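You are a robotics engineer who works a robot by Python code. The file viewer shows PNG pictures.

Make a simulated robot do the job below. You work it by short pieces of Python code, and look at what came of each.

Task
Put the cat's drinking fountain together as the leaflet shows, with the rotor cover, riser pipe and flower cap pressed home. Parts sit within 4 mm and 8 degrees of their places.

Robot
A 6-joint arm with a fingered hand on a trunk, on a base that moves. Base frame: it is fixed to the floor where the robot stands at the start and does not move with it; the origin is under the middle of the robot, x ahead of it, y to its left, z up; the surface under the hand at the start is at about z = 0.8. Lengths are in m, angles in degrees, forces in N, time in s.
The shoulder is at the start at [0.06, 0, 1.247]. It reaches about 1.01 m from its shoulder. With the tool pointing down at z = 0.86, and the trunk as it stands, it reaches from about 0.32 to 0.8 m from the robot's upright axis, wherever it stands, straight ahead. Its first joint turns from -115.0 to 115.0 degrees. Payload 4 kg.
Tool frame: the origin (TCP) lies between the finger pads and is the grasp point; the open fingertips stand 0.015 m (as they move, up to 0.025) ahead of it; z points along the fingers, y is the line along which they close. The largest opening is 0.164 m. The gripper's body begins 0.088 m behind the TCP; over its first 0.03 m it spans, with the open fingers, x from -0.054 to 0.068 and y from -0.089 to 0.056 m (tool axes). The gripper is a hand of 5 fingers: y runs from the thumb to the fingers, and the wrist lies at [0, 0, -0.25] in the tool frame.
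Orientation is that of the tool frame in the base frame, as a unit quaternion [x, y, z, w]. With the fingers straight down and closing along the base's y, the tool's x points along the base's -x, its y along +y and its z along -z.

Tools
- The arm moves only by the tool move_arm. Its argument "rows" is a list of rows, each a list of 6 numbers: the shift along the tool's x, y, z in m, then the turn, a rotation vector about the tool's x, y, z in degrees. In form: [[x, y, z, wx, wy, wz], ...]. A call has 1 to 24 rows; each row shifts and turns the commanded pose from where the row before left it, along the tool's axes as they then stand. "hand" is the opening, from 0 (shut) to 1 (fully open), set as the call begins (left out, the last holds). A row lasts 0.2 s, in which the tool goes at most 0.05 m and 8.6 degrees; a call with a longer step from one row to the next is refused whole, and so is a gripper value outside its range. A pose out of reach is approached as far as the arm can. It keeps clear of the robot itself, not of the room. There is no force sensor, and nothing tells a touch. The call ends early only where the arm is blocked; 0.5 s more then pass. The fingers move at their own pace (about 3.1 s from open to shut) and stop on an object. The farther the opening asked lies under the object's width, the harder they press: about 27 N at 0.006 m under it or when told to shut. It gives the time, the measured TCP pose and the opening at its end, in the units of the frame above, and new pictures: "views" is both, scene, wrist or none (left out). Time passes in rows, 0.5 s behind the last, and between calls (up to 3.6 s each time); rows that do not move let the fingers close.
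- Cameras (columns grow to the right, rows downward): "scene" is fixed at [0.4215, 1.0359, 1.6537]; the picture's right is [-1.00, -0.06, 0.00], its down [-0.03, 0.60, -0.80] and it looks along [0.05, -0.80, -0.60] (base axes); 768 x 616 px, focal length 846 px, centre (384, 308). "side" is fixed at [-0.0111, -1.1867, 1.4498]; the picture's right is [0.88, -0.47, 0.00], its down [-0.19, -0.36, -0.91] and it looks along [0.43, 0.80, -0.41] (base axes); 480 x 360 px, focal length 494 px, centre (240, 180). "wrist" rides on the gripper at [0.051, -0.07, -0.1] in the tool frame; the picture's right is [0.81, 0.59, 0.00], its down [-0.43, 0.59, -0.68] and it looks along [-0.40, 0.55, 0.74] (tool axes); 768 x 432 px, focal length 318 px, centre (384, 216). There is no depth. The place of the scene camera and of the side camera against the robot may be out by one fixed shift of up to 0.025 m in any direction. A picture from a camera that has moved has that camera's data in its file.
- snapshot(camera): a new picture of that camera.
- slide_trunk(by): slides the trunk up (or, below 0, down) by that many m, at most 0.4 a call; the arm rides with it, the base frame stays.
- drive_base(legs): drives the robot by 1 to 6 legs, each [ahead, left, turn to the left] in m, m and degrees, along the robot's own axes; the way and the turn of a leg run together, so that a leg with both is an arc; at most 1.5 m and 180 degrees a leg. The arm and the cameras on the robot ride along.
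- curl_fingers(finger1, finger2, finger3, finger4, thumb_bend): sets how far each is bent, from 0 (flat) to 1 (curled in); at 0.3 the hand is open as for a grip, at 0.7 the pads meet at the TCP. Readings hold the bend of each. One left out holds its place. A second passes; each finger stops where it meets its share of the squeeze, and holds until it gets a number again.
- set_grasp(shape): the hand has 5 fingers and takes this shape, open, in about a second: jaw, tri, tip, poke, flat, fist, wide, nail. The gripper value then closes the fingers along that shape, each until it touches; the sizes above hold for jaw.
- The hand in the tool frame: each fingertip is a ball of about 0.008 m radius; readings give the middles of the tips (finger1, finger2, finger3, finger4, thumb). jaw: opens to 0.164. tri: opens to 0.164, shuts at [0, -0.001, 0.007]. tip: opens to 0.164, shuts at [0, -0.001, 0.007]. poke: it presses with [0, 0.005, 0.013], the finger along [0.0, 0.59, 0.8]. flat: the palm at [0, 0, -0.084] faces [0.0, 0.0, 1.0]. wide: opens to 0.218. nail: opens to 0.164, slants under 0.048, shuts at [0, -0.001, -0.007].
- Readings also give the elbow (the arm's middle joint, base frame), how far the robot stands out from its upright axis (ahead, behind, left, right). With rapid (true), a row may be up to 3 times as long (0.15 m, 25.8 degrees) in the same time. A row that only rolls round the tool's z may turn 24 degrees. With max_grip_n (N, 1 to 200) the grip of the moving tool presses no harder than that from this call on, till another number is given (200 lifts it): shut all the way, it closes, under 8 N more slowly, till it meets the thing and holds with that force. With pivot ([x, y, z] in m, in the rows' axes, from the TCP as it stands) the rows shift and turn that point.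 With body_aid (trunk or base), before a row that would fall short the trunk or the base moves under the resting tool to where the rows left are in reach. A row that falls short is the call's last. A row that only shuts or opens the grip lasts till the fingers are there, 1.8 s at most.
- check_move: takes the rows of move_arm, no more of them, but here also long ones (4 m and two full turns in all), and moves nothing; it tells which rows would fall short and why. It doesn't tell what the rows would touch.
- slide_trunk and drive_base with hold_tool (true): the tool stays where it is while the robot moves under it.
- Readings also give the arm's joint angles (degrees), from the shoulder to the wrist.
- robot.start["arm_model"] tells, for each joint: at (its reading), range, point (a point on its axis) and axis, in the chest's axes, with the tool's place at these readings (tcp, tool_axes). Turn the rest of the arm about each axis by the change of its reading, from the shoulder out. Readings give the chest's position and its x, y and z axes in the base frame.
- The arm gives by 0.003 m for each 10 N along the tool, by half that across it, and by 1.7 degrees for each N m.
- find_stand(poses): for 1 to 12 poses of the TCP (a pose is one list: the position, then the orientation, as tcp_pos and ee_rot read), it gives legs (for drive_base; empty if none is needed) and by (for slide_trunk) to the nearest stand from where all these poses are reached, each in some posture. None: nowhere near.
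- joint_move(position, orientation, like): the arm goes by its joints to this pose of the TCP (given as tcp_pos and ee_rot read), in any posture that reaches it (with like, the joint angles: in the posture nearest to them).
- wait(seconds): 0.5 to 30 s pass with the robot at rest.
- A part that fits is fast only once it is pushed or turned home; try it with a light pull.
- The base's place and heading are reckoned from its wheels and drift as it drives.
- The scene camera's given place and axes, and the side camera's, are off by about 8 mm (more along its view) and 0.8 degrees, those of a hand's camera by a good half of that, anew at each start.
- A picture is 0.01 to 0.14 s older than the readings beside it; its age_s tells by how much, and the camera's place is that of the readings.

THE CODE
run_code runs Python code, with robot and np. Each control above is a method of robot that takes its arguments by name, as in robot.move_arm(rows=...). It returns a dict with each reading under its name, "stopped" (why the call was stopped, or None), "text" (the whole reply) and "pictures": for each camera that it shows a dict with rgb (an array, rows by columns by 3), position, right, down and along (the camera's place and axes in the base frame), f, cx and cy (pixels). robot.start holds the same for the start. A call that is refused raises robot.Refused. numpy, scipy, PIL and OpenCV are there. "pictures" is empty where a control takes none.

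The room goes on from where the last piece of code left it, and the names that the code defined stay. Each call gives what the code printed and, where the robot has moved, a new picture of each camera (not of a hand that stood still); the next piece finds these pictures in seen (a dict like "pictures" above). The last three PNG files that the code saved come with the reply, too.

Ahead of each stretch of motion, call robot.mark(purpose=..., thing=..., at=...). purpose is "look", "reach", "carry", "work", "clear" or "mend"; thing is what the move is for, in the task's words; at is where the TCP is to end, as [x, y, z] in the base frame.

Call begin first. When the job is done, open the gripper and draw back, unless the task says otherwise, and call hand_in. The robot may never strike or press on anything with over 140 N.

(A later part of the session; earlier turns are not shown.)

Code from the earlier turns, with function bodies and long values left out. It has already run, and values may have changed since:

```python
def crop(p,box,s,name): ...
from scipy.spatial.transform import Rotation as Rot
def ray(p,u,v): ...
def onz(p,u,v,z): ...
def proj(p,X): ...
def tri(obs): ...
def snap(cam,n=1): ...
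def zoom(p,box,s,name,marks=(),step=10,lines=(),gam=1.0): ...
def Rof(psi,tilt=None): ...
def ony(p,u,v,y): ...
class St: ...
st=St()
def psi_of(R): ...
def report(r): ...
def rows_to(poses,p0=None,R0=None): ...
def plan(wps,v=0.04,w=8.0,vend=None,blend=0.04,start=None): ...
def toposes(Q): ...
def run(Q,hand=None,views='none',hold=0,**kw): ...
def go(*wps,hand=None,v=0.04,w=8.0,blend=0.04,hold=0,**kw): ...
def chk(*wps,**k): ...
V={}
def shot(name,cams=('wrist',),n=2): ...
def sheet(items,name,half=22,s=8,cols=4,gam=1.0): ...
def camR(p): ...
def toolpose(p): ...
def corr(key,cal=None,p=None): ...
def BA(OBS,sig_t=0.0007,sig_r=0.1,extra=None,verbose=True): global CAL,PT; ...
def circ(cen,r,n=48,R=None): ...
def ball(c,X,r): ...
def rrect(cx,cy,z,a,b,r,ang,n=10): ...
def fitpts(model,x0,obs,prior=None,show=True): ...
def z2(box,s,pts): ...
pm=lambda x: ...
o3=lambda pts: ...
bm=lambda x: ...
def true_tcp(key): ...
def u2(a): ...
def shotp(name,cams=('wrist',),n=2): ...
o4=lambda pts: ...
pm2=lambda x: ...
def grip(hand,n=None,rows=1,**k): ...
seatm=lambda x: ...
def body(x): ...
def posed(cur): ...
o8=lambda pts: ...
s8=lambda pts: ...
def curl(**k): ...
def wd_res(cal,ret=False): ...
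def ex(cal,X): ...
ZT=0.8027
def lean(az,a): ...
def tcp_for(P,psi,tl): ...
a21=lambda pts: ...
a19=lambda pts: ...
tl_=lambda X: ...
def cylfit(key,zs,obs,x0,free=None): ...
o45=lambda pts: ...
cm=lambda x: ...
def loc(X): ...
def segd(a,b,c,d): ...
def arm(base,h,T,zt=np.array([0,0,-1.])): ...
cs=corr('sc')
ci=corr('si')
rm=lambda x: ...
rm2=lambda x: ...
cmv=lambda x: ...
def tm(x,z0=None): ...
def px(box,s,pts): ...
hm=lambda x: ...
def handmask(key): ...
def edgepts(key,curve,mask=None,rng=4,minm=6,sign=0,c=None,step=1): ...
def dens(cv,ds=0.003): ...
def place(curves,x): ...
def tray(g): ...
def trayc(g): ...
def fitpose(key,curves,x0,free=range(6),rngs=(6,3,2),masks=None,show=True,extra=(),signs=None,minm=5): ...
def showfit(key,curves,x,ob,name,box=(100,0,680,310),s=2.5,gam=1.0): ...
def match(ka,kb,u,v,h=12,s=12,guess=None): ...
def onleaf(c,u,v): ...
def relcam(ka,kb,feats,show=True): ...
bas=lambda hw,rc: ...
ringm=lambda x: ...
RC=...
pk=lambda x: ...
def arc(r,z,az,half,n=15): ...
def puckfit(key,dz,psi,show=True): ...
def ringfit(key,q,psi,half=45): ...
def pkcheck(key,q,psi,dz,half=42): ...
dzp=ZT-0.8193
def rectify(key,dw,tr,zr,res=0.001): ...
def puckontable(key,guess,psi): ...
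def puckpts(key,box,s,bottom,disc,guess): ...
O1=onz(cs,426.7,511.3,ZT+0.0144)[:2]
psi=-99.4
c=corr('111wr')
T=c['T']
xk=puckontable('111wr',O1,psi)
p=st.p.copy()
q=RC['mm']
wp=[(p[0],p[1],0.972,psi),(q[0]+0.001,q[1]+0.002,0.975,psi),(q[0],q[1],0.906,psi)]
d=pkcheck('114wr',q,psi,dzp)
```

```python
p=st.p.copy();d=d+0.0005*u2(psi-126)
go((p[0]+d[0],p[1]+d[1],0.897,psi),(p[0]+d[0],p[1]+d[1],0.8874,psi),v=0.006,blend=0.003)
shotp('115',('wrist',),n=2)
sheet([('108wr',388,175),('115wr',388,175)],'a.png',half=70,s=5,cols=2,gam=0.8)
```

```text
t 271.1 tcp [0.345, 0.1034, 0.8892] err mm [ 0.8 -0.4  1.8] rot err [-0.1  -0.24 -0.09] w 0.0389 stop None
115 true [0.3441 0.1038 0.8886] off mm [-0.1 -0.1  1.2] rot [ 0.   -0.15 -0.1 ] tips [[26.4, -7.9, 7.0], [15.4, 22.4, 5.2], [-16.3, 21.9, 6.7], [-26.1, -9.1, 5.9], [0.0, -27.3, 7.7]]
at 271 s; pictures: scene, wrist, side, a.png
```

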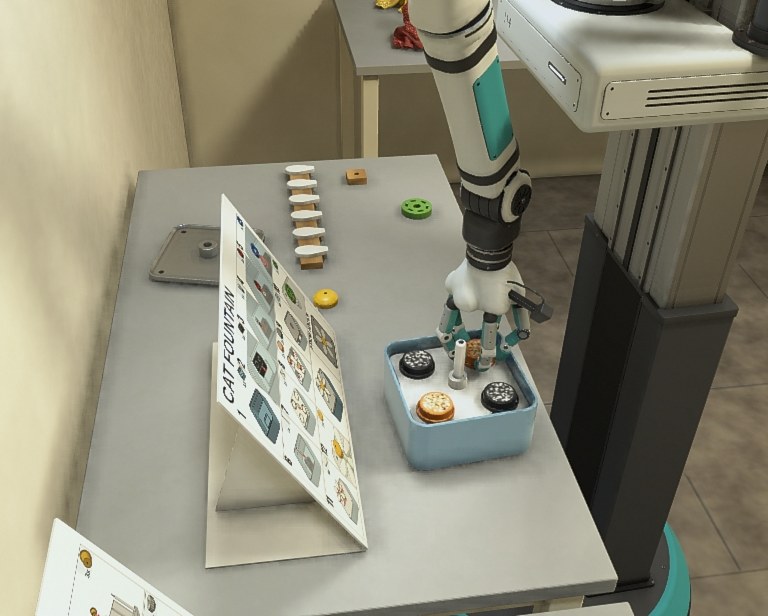

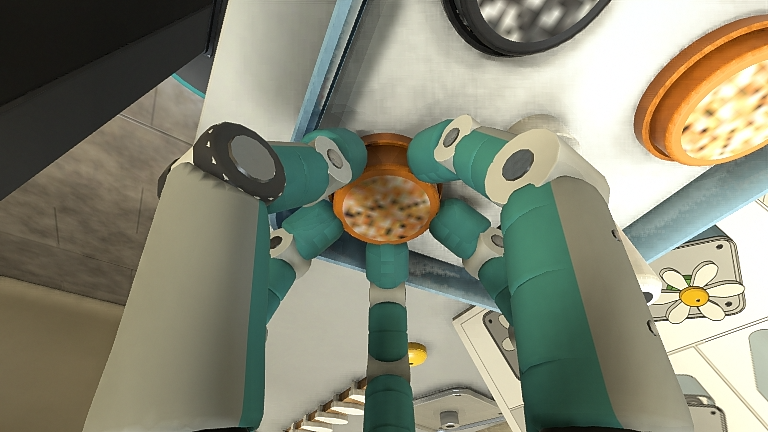

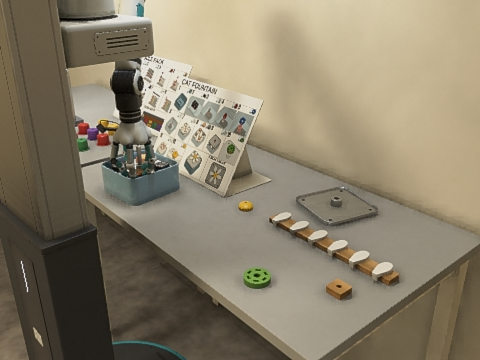

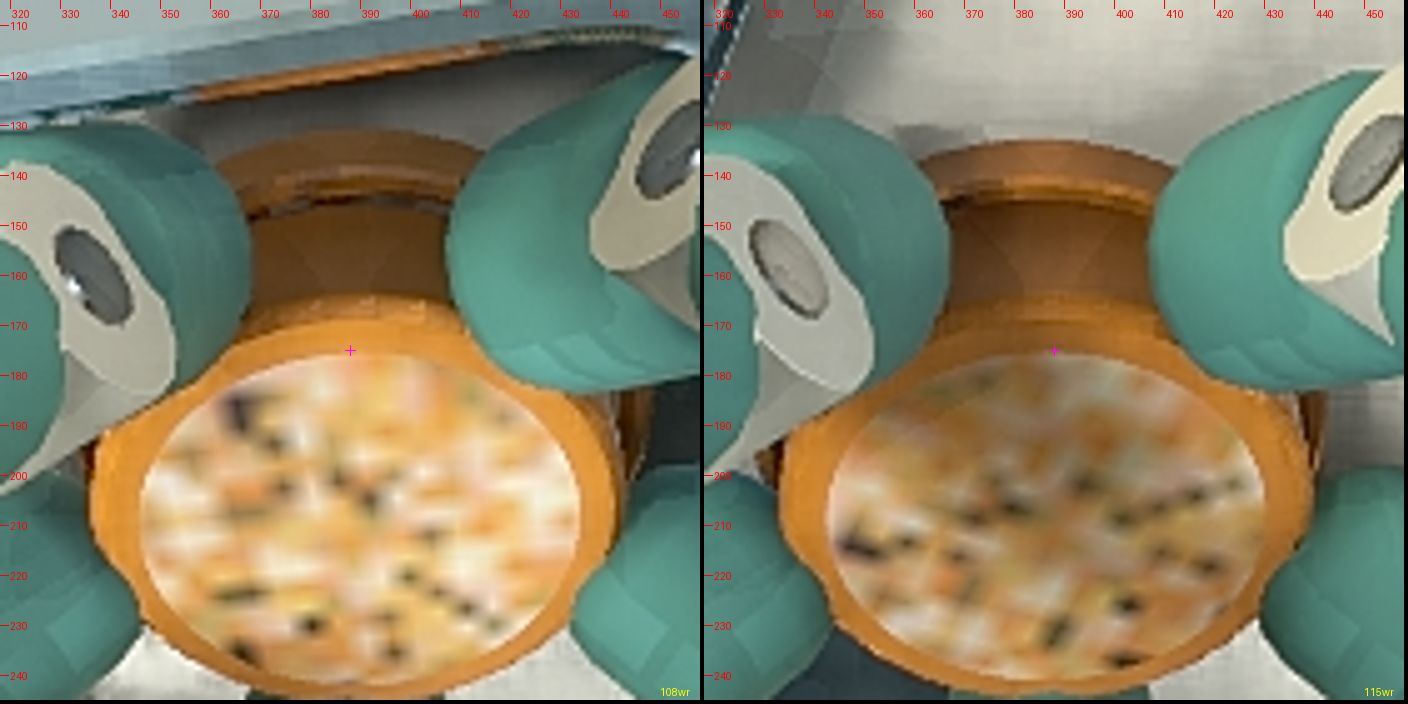

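```python
p=st.p.copy()
robot.mark(purpose='clear',thing='orange filter puck',at=[p[0],p[1],0.97])
grip(0.29,10)
shot('116',('wrist','scene','side'),n=3)
sheet([('109wr',388,180),('116wr',388,180)],'a.png',half=75,s=4.5,cols=2,gam=0.8)
zoom(V['116si'],(285,175,390,235),11,'b.png',step=5)
zoom(V['80wr'],(0,235,140,345),8,'c.png')
```

```text
t 272.4 tcp [0.345, 0.1038, 0.8893] err mm [ 0.8 -0.   1.9] rot err [-0.1  -0.24 -0.09] w 0.0475 stop None
tips [[29.9, -9.3, 6.5], [18.6, 24.8, 6.0], [-18.2, 24.9, 6.1], [-29.8, -9.8, 5.7], [0.6, -31.1, 5.7]] [0.59, 0.59, 0.59, 0.59, 0.58]
at 272 s; pictures: scene, wrist, side, a.png, b.png, c.png
```

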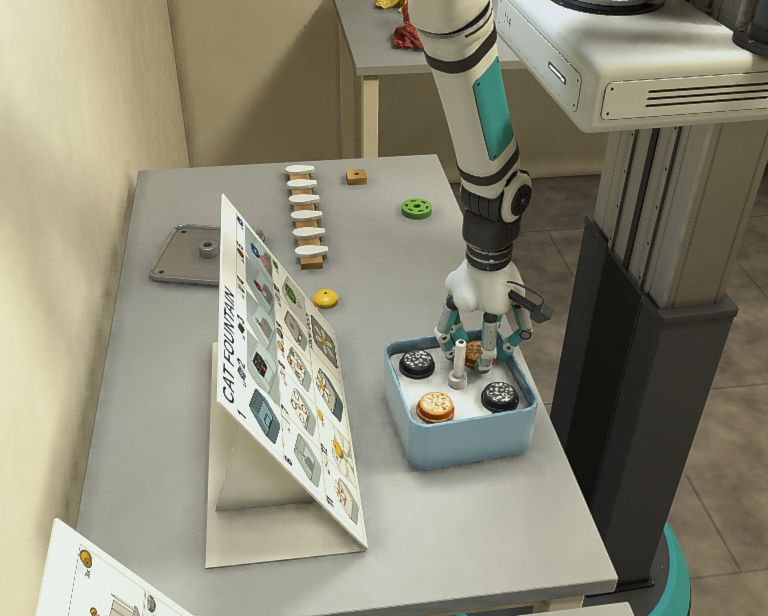

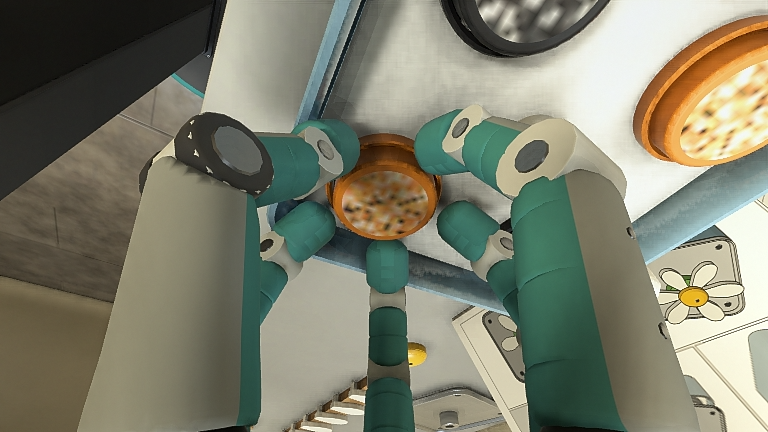

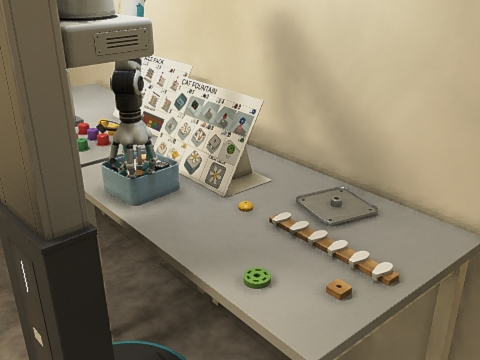

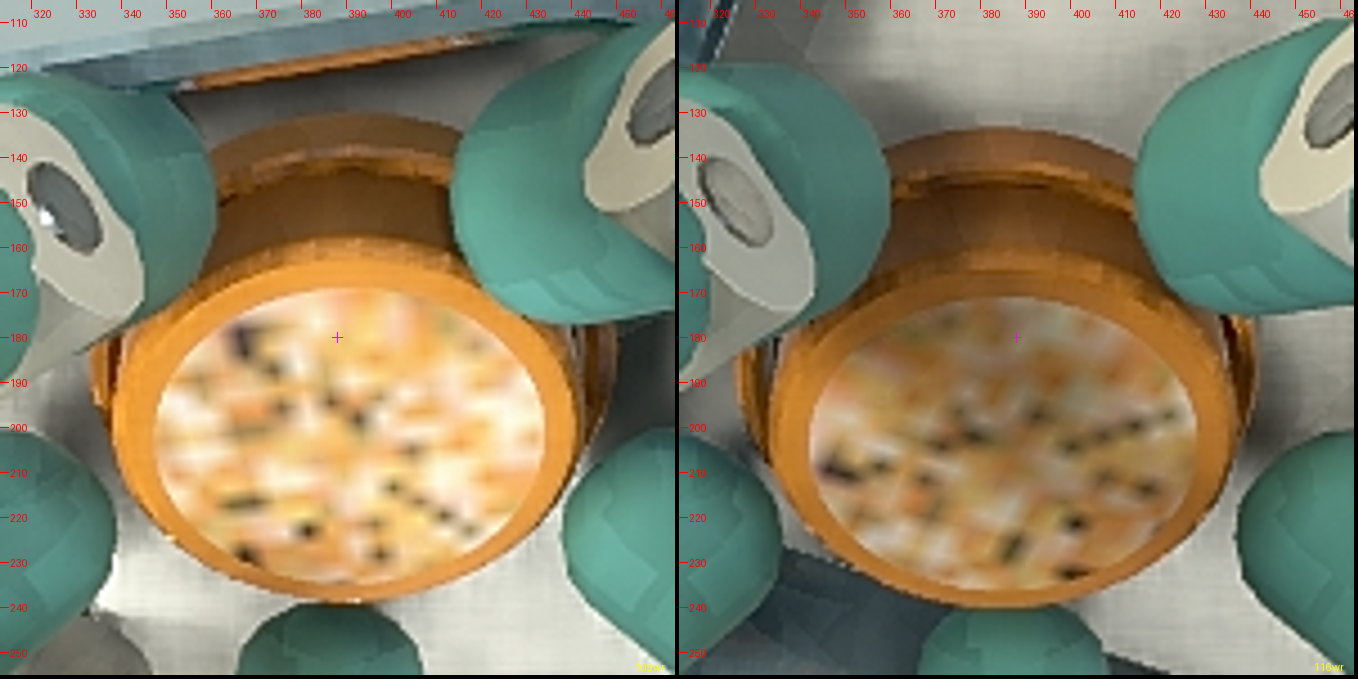

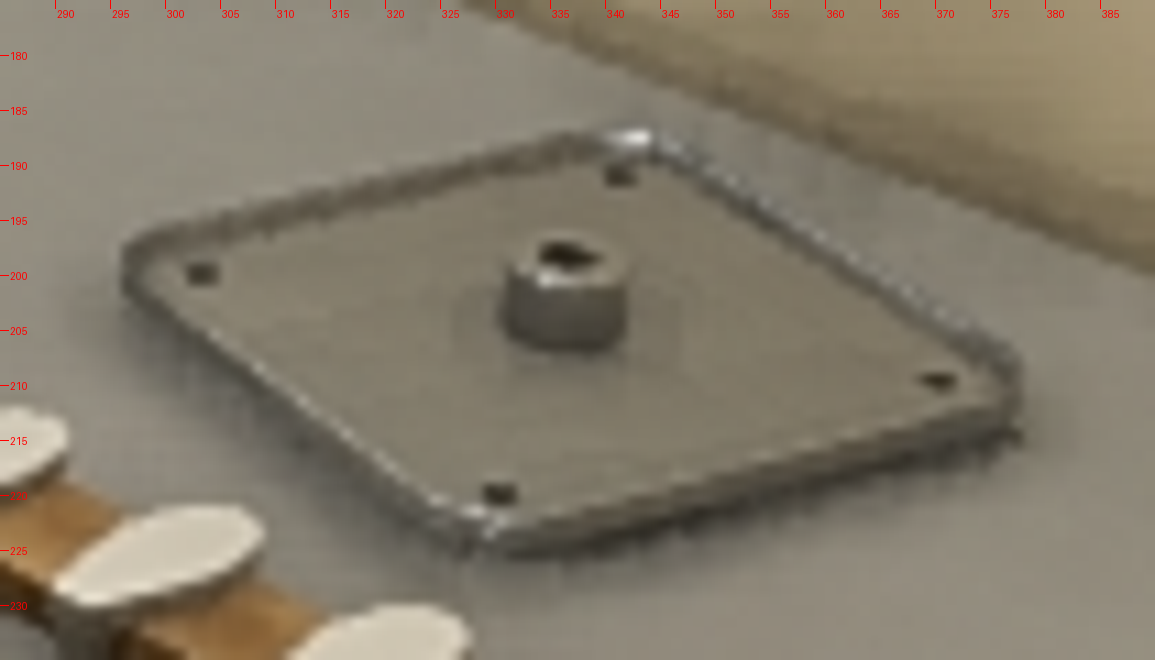

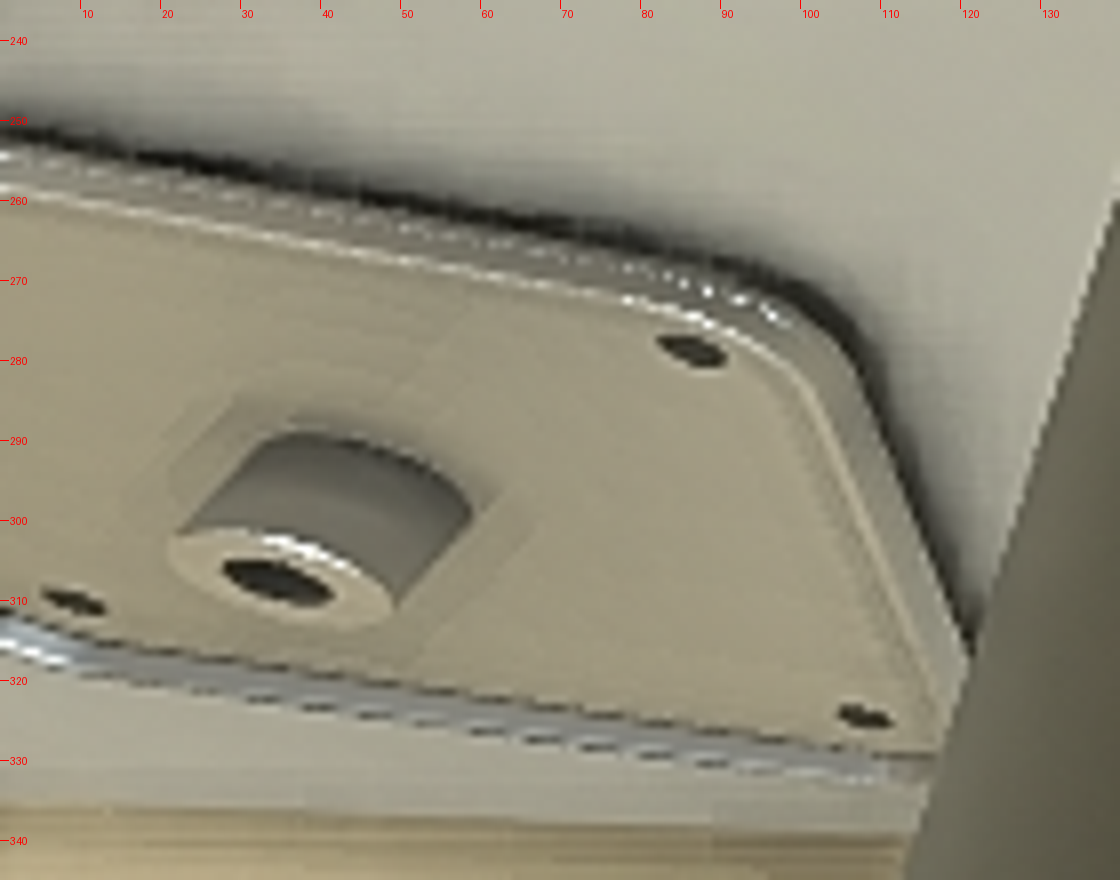

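```python
c80=corr('80wr')
si=lambda x,y:(285+x/11,175+y/11);w80=lambda x,y:(x/8,235+y/8)
Hs=[]
for a,b in [(si(202,273),w80(691,351)),(si(619,175),w80(864,716)),(si(938,381),w80(73,602)),(si(568,256),w80(278,582))]:
    X,res=tri([(ci,*a),(c80,*b)]);print(X,res);Hs.append(X)
Hs.append(onz(ci,*si(499,494),np.mean([h[2] for h in Hs[:3]])));print(Hs[-1])
for a,b in((0,1),(1,2),(2,4),(4,0)):
    dd=Hs[b]-Hs[a];print(np.linalg.norm(dd),np.degrees(np.arctan2(dd[1],dd[0]))%90)
zoom(V['116sc'],(140,215,275,295),8,'a.png',marks=[tuple(proj(cs,h)) for h in Hs])
sheet([('110wr',690,240),('97wr',60,290),('91wr',410,300),('100wr',440,415)],'b.png',half=75,s=4,cols=2)
```

```text
[ 0.751  -0.1471  0.8101] [array([-0.1,  0.2]), array([-0.1,  0.4])]
[ 0.8828 -0.1518  0.8103] [array([-0.1,  0.3]), array([-0.2,  0.6])]
[ 0.8774 -0.2839  0.8104] [array([-0.1,  0.1]), array([-0.1,  0.3])]
[ 0.8143 -0.2152  0.8299] [array([-0.1,  0.1]), array([-0.1,  0.3])]
[ 0.7462 -0.2786  0.8103]
0.13184257264412994 87.94040304545045
0.13220177424963367 87.64639740187638
0.13130888802868282 87.69437482068659
0.13163633495693566 87.87791817446163
at 272 s; pictures: a.png, b.png
```

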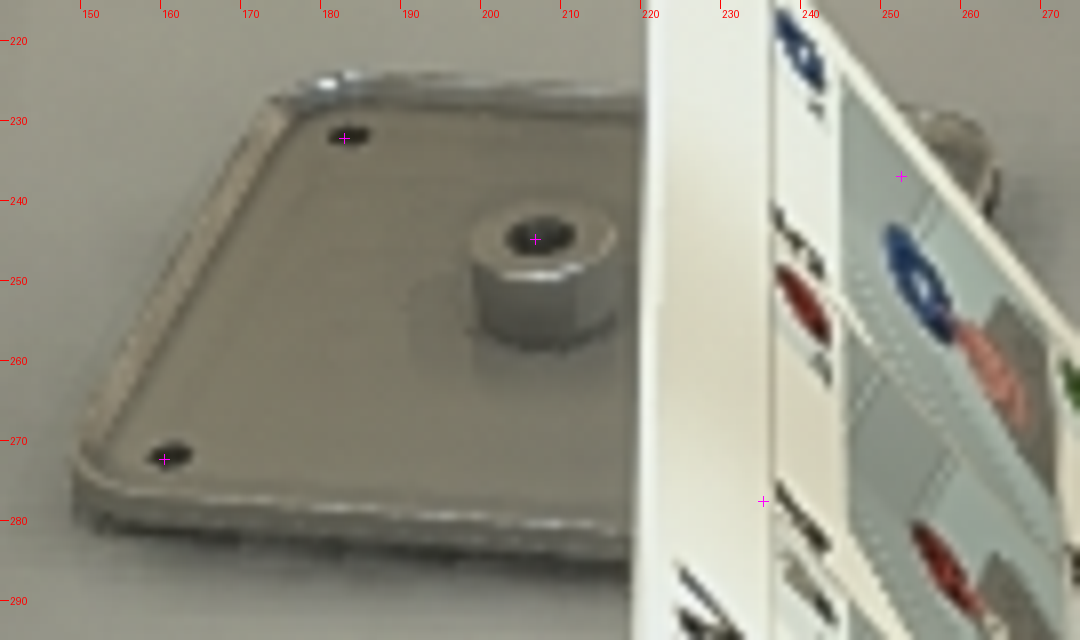

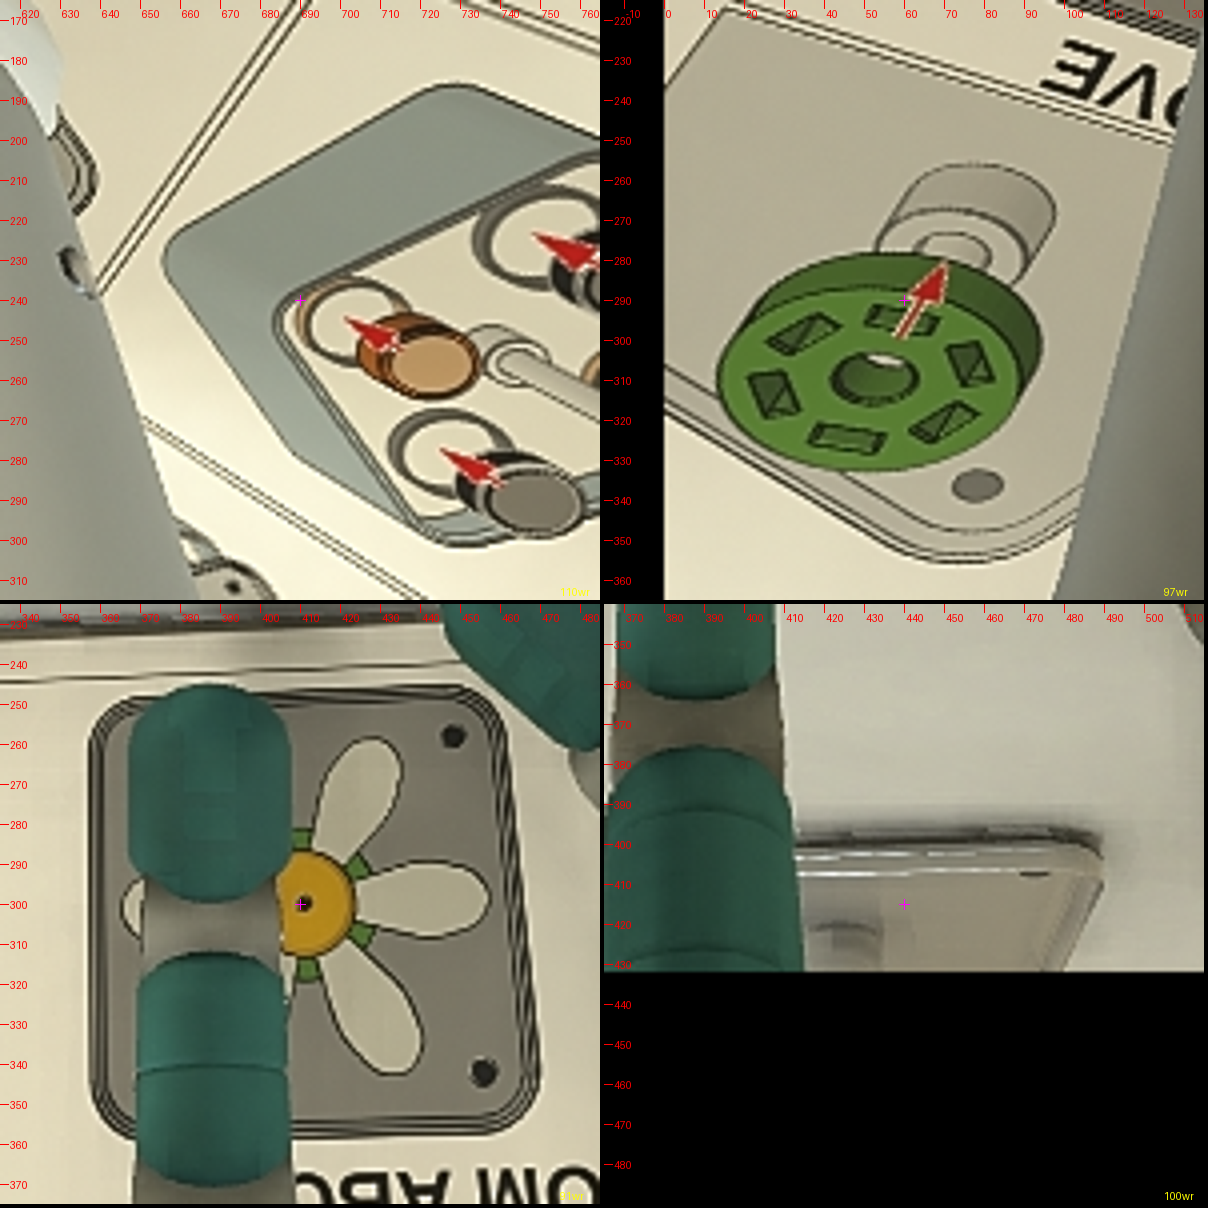

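```python
robot.mark(purpose='reach',thing='lid',at=[0.8143,-0.2153,0.827])
p=st.p.copy();psi=-56.2
LC=np.array([0.8140,-0.2155])
wp=[(p[0],p[1],0.965,-99.4),(0.52,-0.03,0.965,-85),(LC[0]-0.01,LC[1]+0.003,0.92,psi),(LC[0],LC[1],0.868,psi)]
chk(*wp,(LC[0],LC[1],0.826,psi),blend=0.035,v=0.042)
go(*wp,blend=0.035,v=0.042)
shotp('117',('wrist','scene'),n=2)
c=corr('117wr');T=c['T']
zoom(V['117wr'],(345,105,435,200),9,'a.png',gam=1.0,step=5,marks=[tuple(proj(c,Hs[3]))])
zoom(V['117sc'],(375,320,545,440),7,'b.png')
```

```text
19 every row is in reach
fingertips at the last pose, as now bent (base frame): [[0.789, -0.197, 0.821], [0.824, -0.187, 0.822], [0.844, -0.217, 0.822], [0.822, -0.246, 0.822], [0.788, -0.233, 0.822]]
t 277.1 tcp [0.8123, -0.2156, 0.8698] err mm [-1.7 -0.1  1.8] rot err [ 0.15 -0.21 -0.16] w 0.0481 stop None
117 true [ 0.8116 -0.2158  0.8709] off mm [-2.4 -0.3  2.9] rot [ 0.08 -0.27 -0.24] tips [[30.8, -9.7, 6.5], [18.6, 24.8, 6.0], [-19.5, 25.1, 5.6], [-29.8, -9.8, 5.7], [0.6, -31.1, 5.7]]
at 277 s; pictures: scene, wrist, side, a.png, b.png
```

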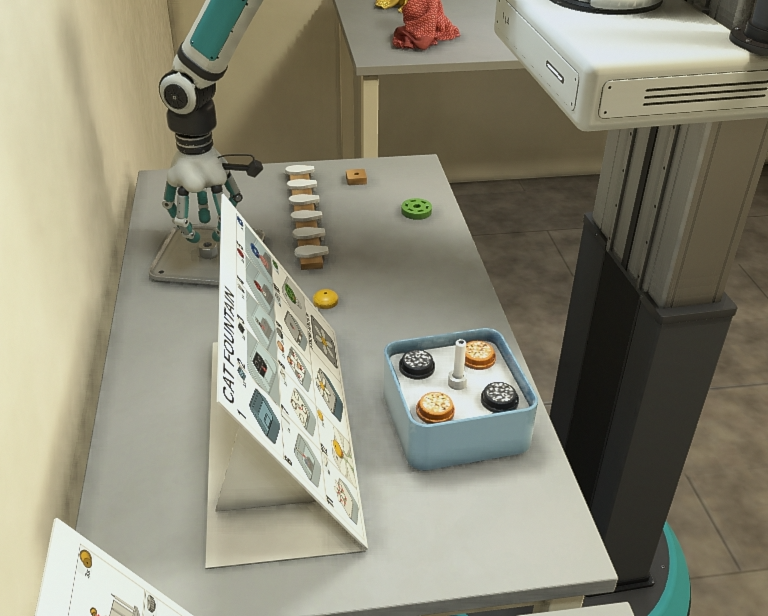

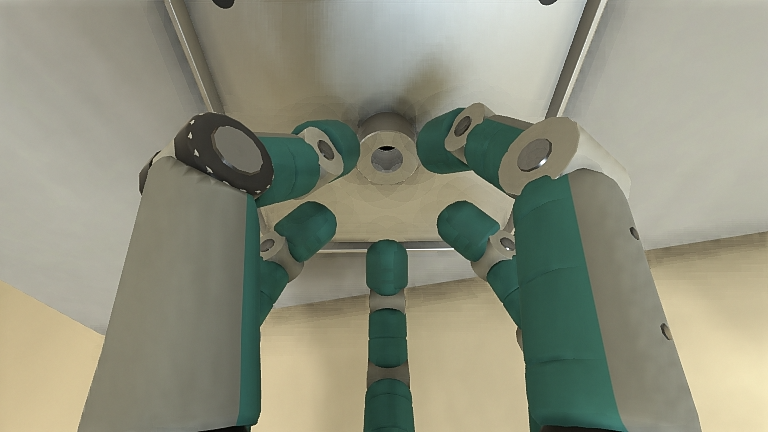

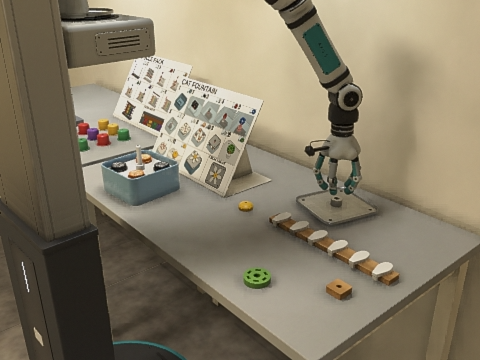

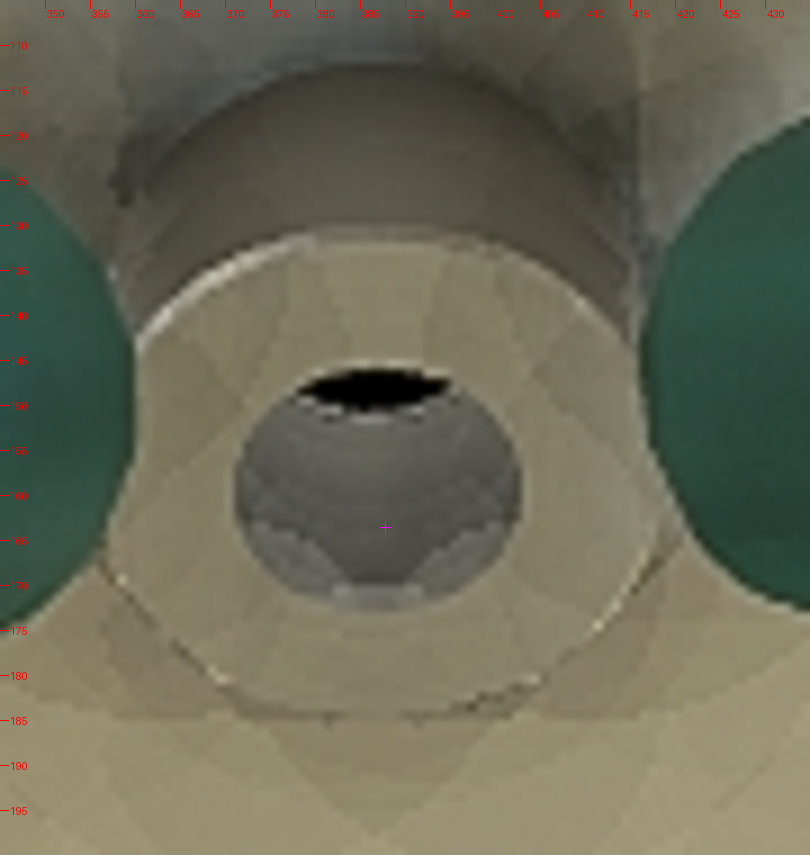

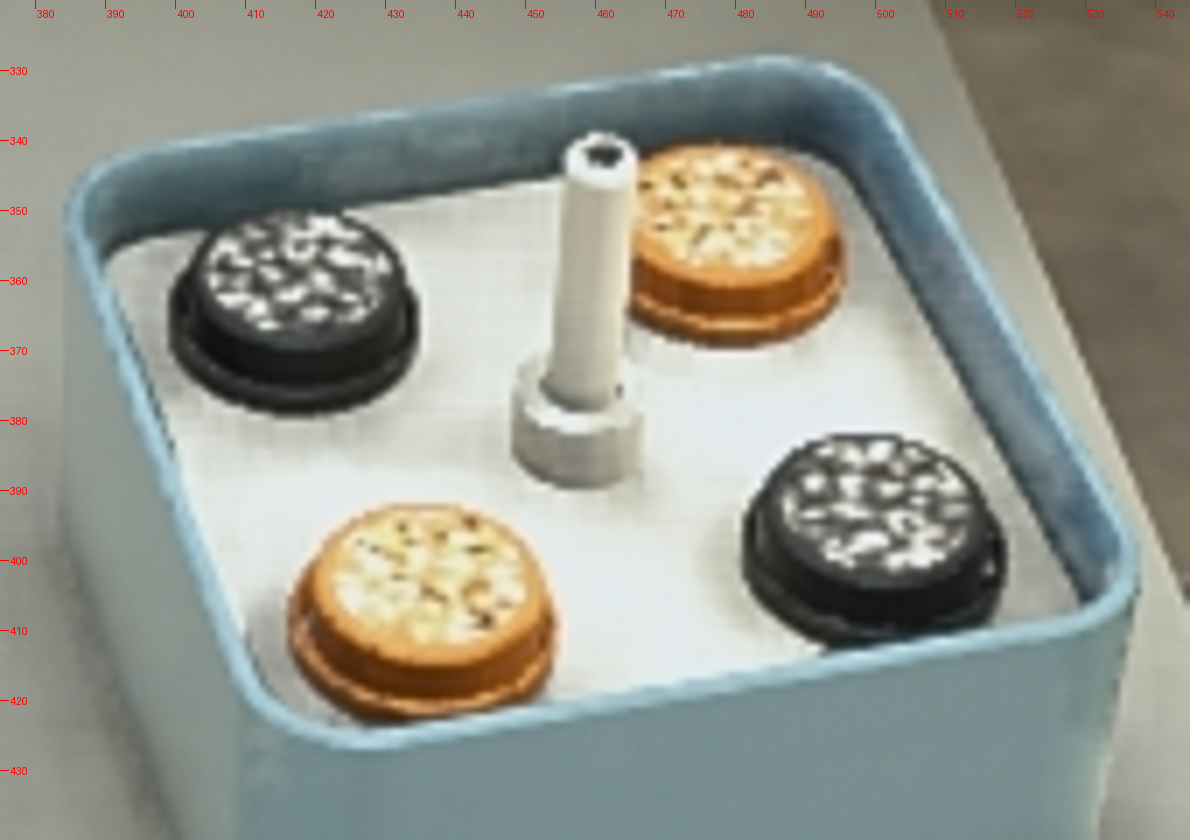

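```python
B_=onz(c,387,159.3,0.830);print(B_,(B_-T)*1000,'hole r',np.linalg.norm(onz(c,371,159,0.83)-onz(c,403,159,0.83))/2,'boss r',np.linalg.norm(onz(c,387,130.3,0.83)-onz(c,387,184.8,0.83))/2, 'base',onz(c,387,111.8,0.8103)[:2]+0.0157*u2(psi+54))
p=st.p.copy();q=p[:2]+B_[:2]-T[:2]
go((q[0],q[1],0.848,psi),(q[0],q[1],0.8252,psi),v=0.016,blend=0.005)
shotp('118',n=3)
r=grip(0.0,22)
robot.mark(purpose='carry',thing='lid',at=[0.374,0.1595,0.906])
go((q[0],q[1],0.86,psi),v=0.015)
shotp('119',('wrist','scene','side'),n=3)
sheet([('118wr',388,205),('119wr',388,205)],'a.png',half=60,s=6,cols=2,gam=0.9)
zoom(V['118wr'],(60,0,720,330),2.2,'b.png',step=20)
```

```text
[ 0.8117 -0.2155  0.83  ] [  0.0884   0.28   -40.8945] hole r 0.007977241846847847 boss r 0.015895612371875128 base [ 0.8117 -0.2153]
t 278.4 tcp [0.8142, -0.2157, 0.8273] err mm [ 0.1 -0.5  2.1] rot err [ 0.15 -0.21 -0.16] w 0.0481 stop None
118 true [ 0.8164 -0.2154  0.8269] off mm [ 2.3 -0.2  1.7] rot [ 0.14 -0.18 -0.22] tips [[30.8, -9.7, 6.5], [18.6, 24.8, 6.0], [-19.5, 25.1, 5.6], [-29.8, -9.8, 5.7], [0.6, -31.1, 5.7]]
t 279.7 tcp [0.8152, -0.2147, 0.8278] err mm [1.1 0.5 2.6] rot err [ 0.09 -0.31 -0.16] w 0.0295 stop None
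tips [[22.9, -6.9, 7.1], [13.1, 18.2, 6.9], [-10.6, 15.7, 7.5], [-22.2, -7.4, 7.1], [-0.2, -24.9, 6.7]] [0.62, 0.63, 0.64, 0.62, 0.62]
t 281.0 tcp [0.8136, -0.2148, 0.8617] err mm [-0.5  0.4  1.7] rot err [ 0.15 -0.21 -0.16] w 0.0305 stop None
119 true [ 0.8143 -0.2158  0.8631] off mm [ 0.2 -0.6  3.1] rot [ 0.13 -0.3  -0.18] tips [[20.5, -6.2, 6.0], [10.2, 15.9, 4.8], [-9.7, 12.8, 5.3], [-19.5, -5.2, 6.2], [0.0, -23.5, 5.2]]
at 281 s; pictures: scene, wrist, side, a.png, b.png
```

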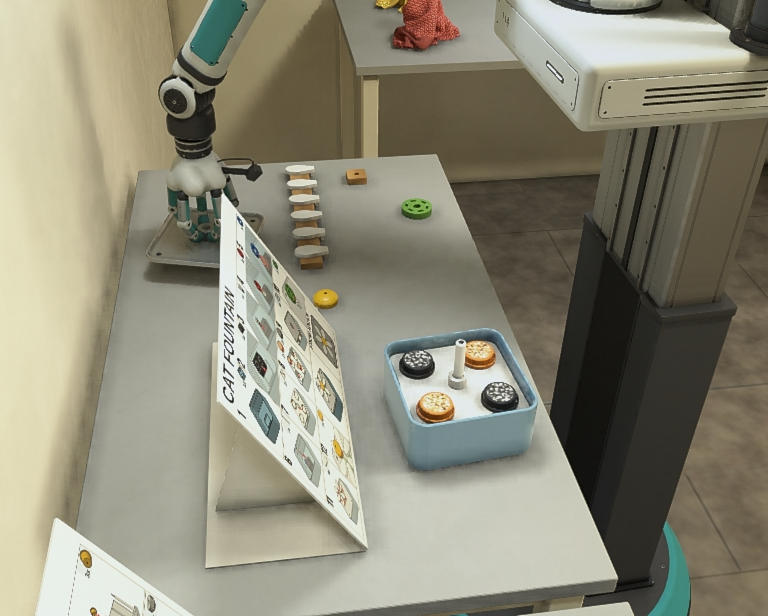

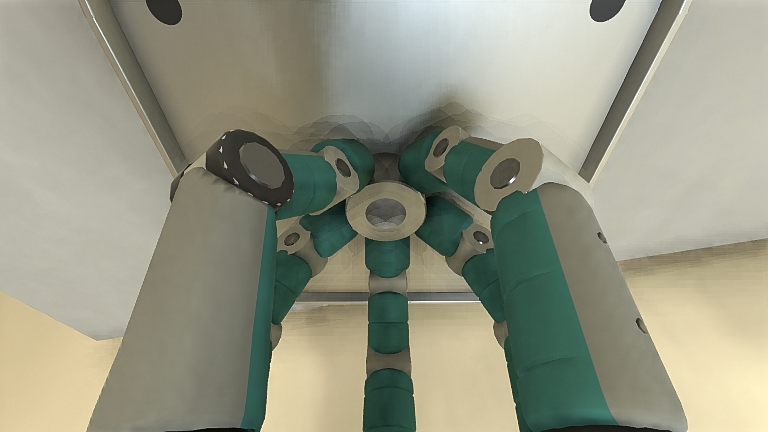

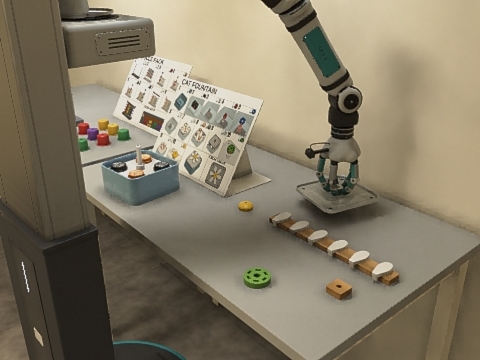

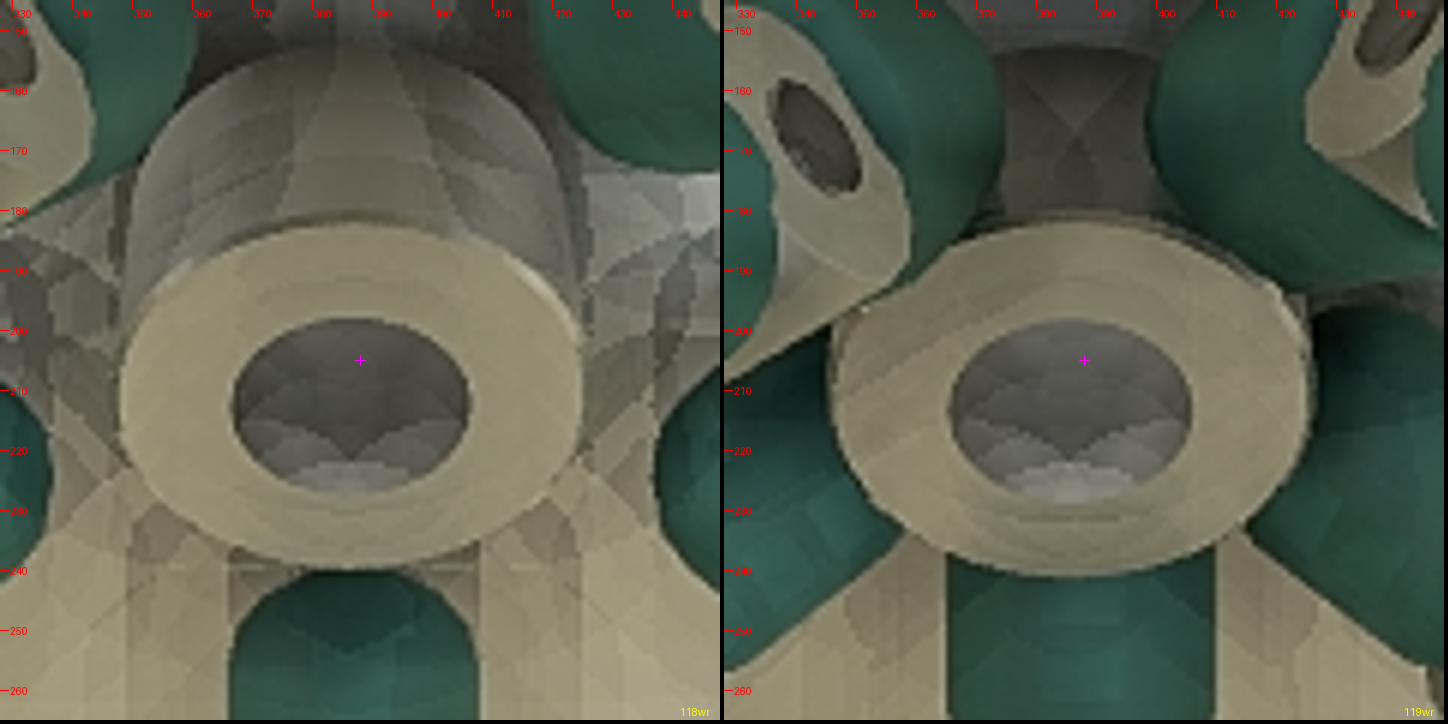

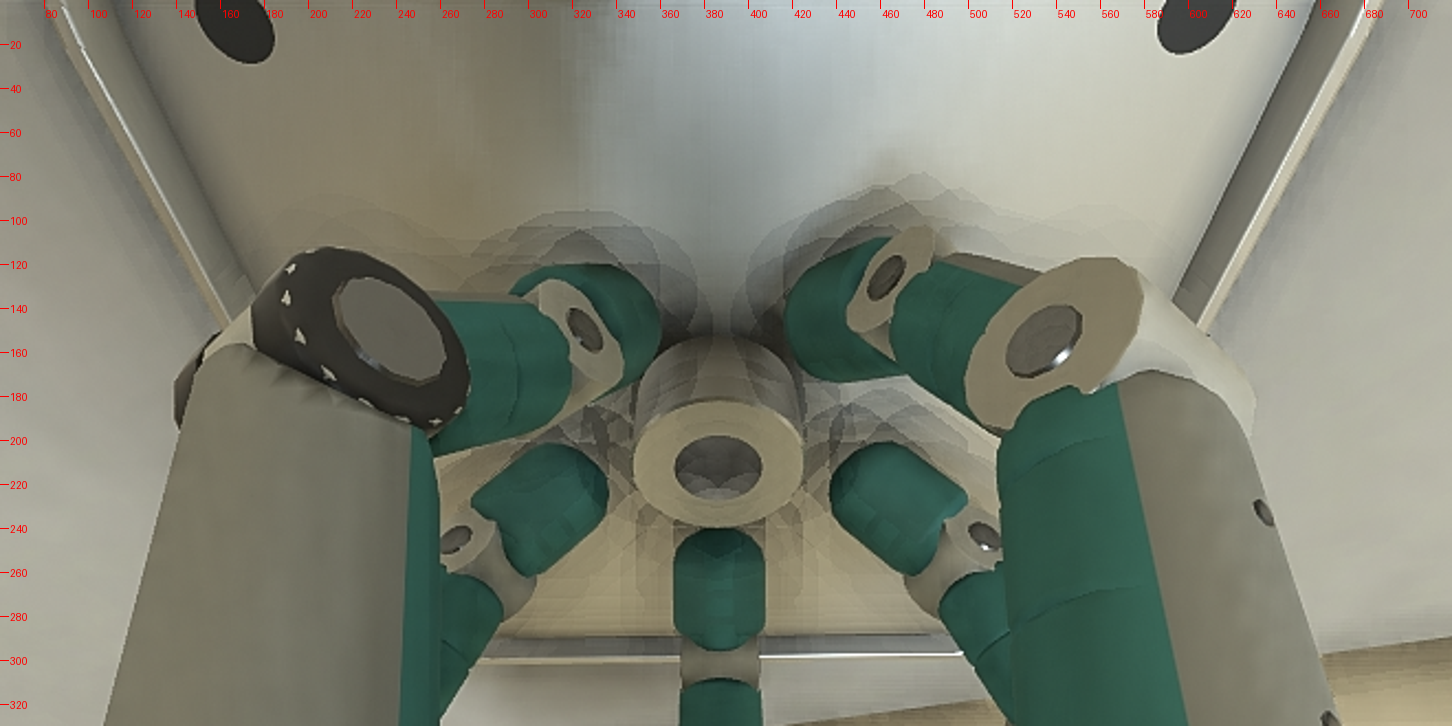

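```python
def lidc(g):
    hi,ho,zr,rh,zb=g
    return [dens(rrect(0,0,0.0076,hi,hi,0.018,0)),dens(rrect(0,0,zr,ho,ho,0.0215,0)),circ([-0.066,0.066,0.0076],rh,n=24),circ([-0.066,-0.066,0.0076],rh,n=24),circ([0,0,zb],0.008,n=36),circ([0,0,zb],0.0155,n=36)]
b=(60,0)
ob=[('118wr',0,px(b,2.2,[(103,0),(170,135),(242,273),(1318,0),(1245,150),(1173,298),(560,637),(640,637),(800,635),(900,635)])),
('118wr',1,px(b,2.2,[(52,0),(140,170),(228,328),(1385,0),(1300,168),(1208,335),(560,664),(640,663),(800,661),(900,660)])),
('118wr',3,px(b,2.2,[(196,5),(215,42),(252,63),(274,38),(262,5)])),('118wr',2,px(b,2.2,[(1165,5),(1157,32),(1180,54),(1215,36),(1235,3)])),
('118wr',4,[(386.5,197.7),(366.5,212),(406.5,212),(386.5,227)]),('118wr',5,[(386.5,182),(348,212),(425,212),(386.5,239.3)])]
m=lambda x:place(lidc(x[3:8]),np.array([x[0],x[1],ZT,x[2],0,0]))
xl=fitpts(m,[0.8143,-0.2153,-2.2,0.083,0.087,0.012,0.005,0.0273],ob)
GL=xl[3:8];LCV=lidc(GL);x118=np.array([xl[0],xl[1],ZT,xl[2],0,0]);print(x118[:3]-corr('118wr')['T'])
x119,ob=fitpose('119wr',LCV,x118+np.r_[corr('119wr')['T']-corr('118wr')['T'],0,0,0],masks=[1,1,1,1,0,0],rngs=(6,4,2))
showfit('119wr',LCV,x119,ob,'a.png',box=(60,0,720,330),s=2.2);print(x119[:3]-corr('119wr')['T'])
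```

```text
fit [ 0.8133 -0.2155 -2.2779  0.0809  0.0854  0.0124  0.0058  0.0264] rms 2.41 n 38
[-0.0032 -0.0001 -0.0242]
119wr pose [ 0.811  -0.2162  0.8396 -2.2898  0.3734 -0.1103] n [45, 39, 5, 5, 36, 34]
[-0.0032 -0.0003 -0.0235]
at 281 s; pictures: a.png
```

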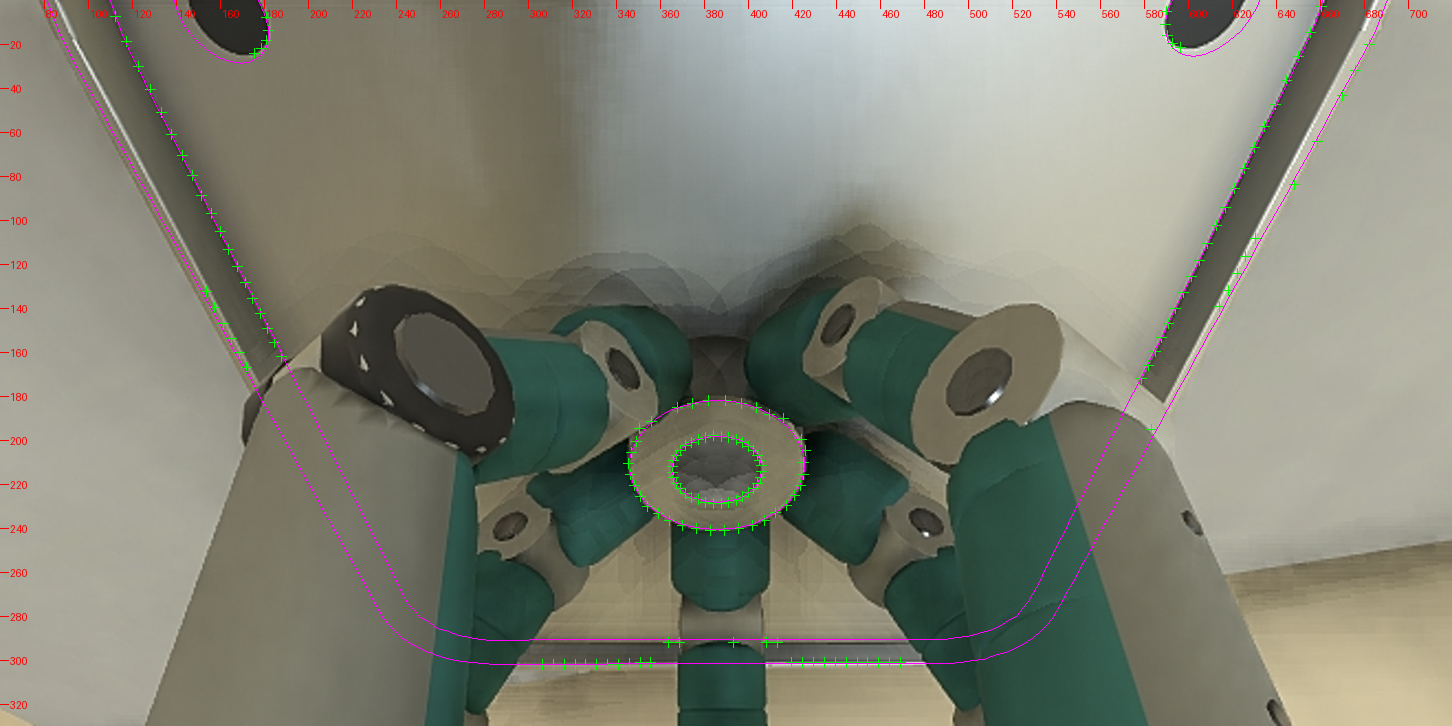

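```python
ob118=[('118wr',0,px(b,2.2,[(170,135),(242,273),(1245,150),(1173,298),(560,637),(640,637),(800,635),(900,635)])),
('118wr',1,px(b,2.2,[(140,170),(228,328),(1300,168),(1208,335),(560,664),(640,663),(800,661),(900,660)])),
('118wr',3,px(b,2.2,[(196,5),(215,42),(252,63),(274,38),(262,5)])),('118wr',2,px(b,2.2,[(1165,5),(1157,32),(1180,54),(1215,36),(1235,3)])),
('118wr',4,[(386.5,197.7),(366.5,212),(406.5,212),(386.5,227)]),('118wr',5,[(386.5,182),(348,212),(425,212),(386.5,239.3)])]
m=lambda x:place(lidc(x[3:8]),np.array([x[0],x[1],x[8],x[2],0,0]))
xl=fitpts(m,[0.8143,-0.2153,-2.2,0.083,0.087,0.012,0.005,0.0273,ZT],ob118)
GL=xl[3:8];LCV=lidc(GL);x118=np.array([xl[0],xl[1],xl[8],xl[2],0,0]);print(x118[:3]-corr('118wr')['T'])
showfit('118wr',LCV,x118,ob118,'b.png',box=(60,0,720,330),s=2.2)
```

```text
fit [ 0.8145 -0.2157 -2.2991  0.0822  0.0865  0.0132  0.0049  0.0273  0.8004] rms 0.79 n 34
[-0.0019 -0.0003 -0.0265]
at 281 s; pictures: b.png
```

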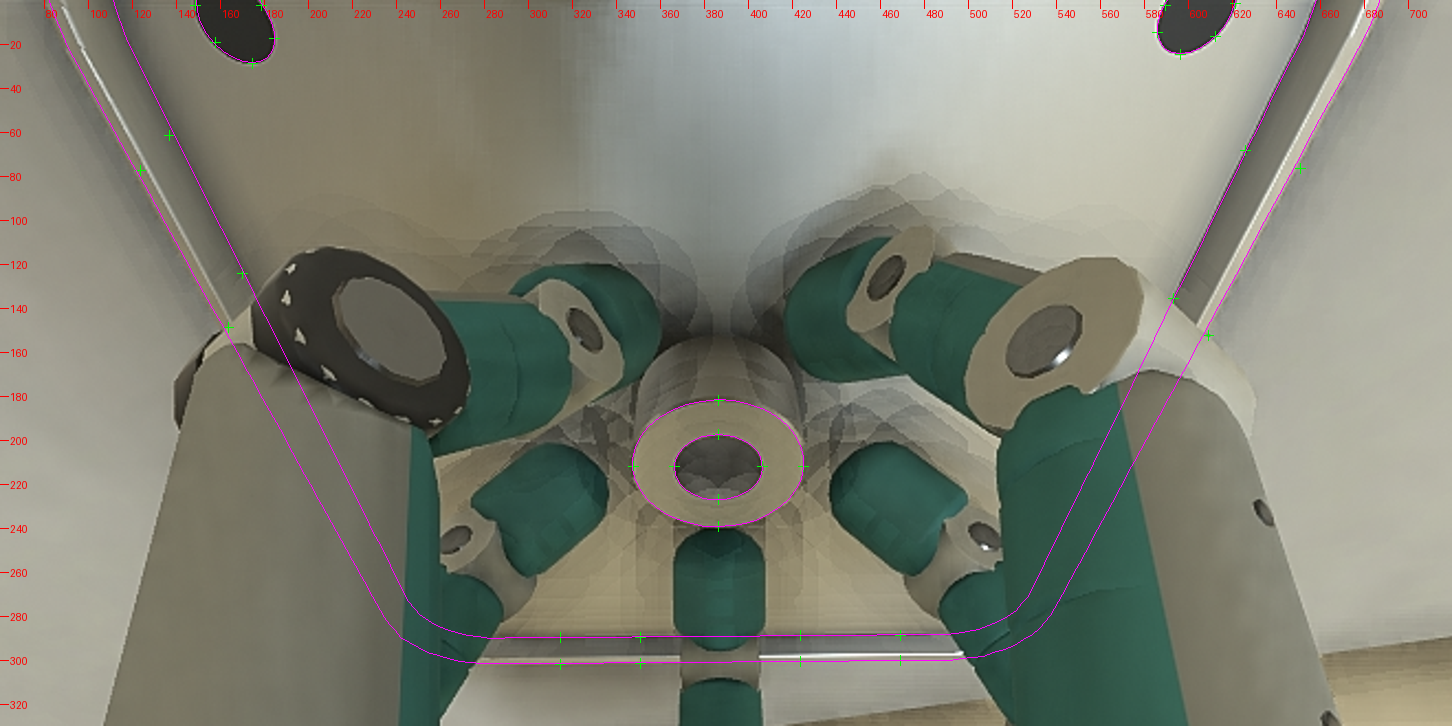

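```python
x119,ob=fitpose('119wr',LCV,x118+np.r_[corr('119wr')['T']-corr('118wr')['T'],0,0,0],masks=[1,1,1,1,0,0],rngs=(5,3,2));o119=x119[:3]-corr('119wr')['T'];print(o119)
c90=corr('90wr');P90=onz(c90,385.4,175.4,0.9408);print('pipe top in 90',P90,P90-c90['T'],'scene',onz(cs,461.2,342.0,0.9408))
psi2=psi+(17.6-x119[3]);off=Rot.from_euler('z',psi2-psi,degrees=True).apply(o119);print(psi2,off)
q=np.array([0.3740,0.1592])-off[:2]
p=st.p.copy()
wp=[(p[0]-0.01,p[1],0.92,psi),(0.60,-0.19,0.975,-48),(0.485,-0.05,0.985,-40),(0.455,0.06,0.985,psi2),(q[0],q[1],0.985,psi2),(q[0],q[1],0.976,psi2)]
chk(*wp,blend=0.05,v=0.036)
```

```text
119wr pose [ 0.8115 -0.2162  0.838  -2.2799  0.3035 -0.1296] n [45, 57, 12, 14, 35, 32]
[-0.0028 -0.0003 -0.0251]
pipe top in 90 [0.3748 0.159  0.9408] [ 0.0027  0.0002 -0.031 ] scene [0.3744 0.1582 0.9408]
-36.32009205085566 [-0.0025 -0.0013 -0.0251]
21 every row is in reach
fingertips at the last pose, as now bent (base frame): [[0.355, 0.167, 0.97], [0.377, 0.179, 0.971], [0.392, 0.164, 0.971], [0.388, 0.145, 0.97], [0.362, 0.141, 0.971]]
at 281 s; pictures: scene, wrist, side
```

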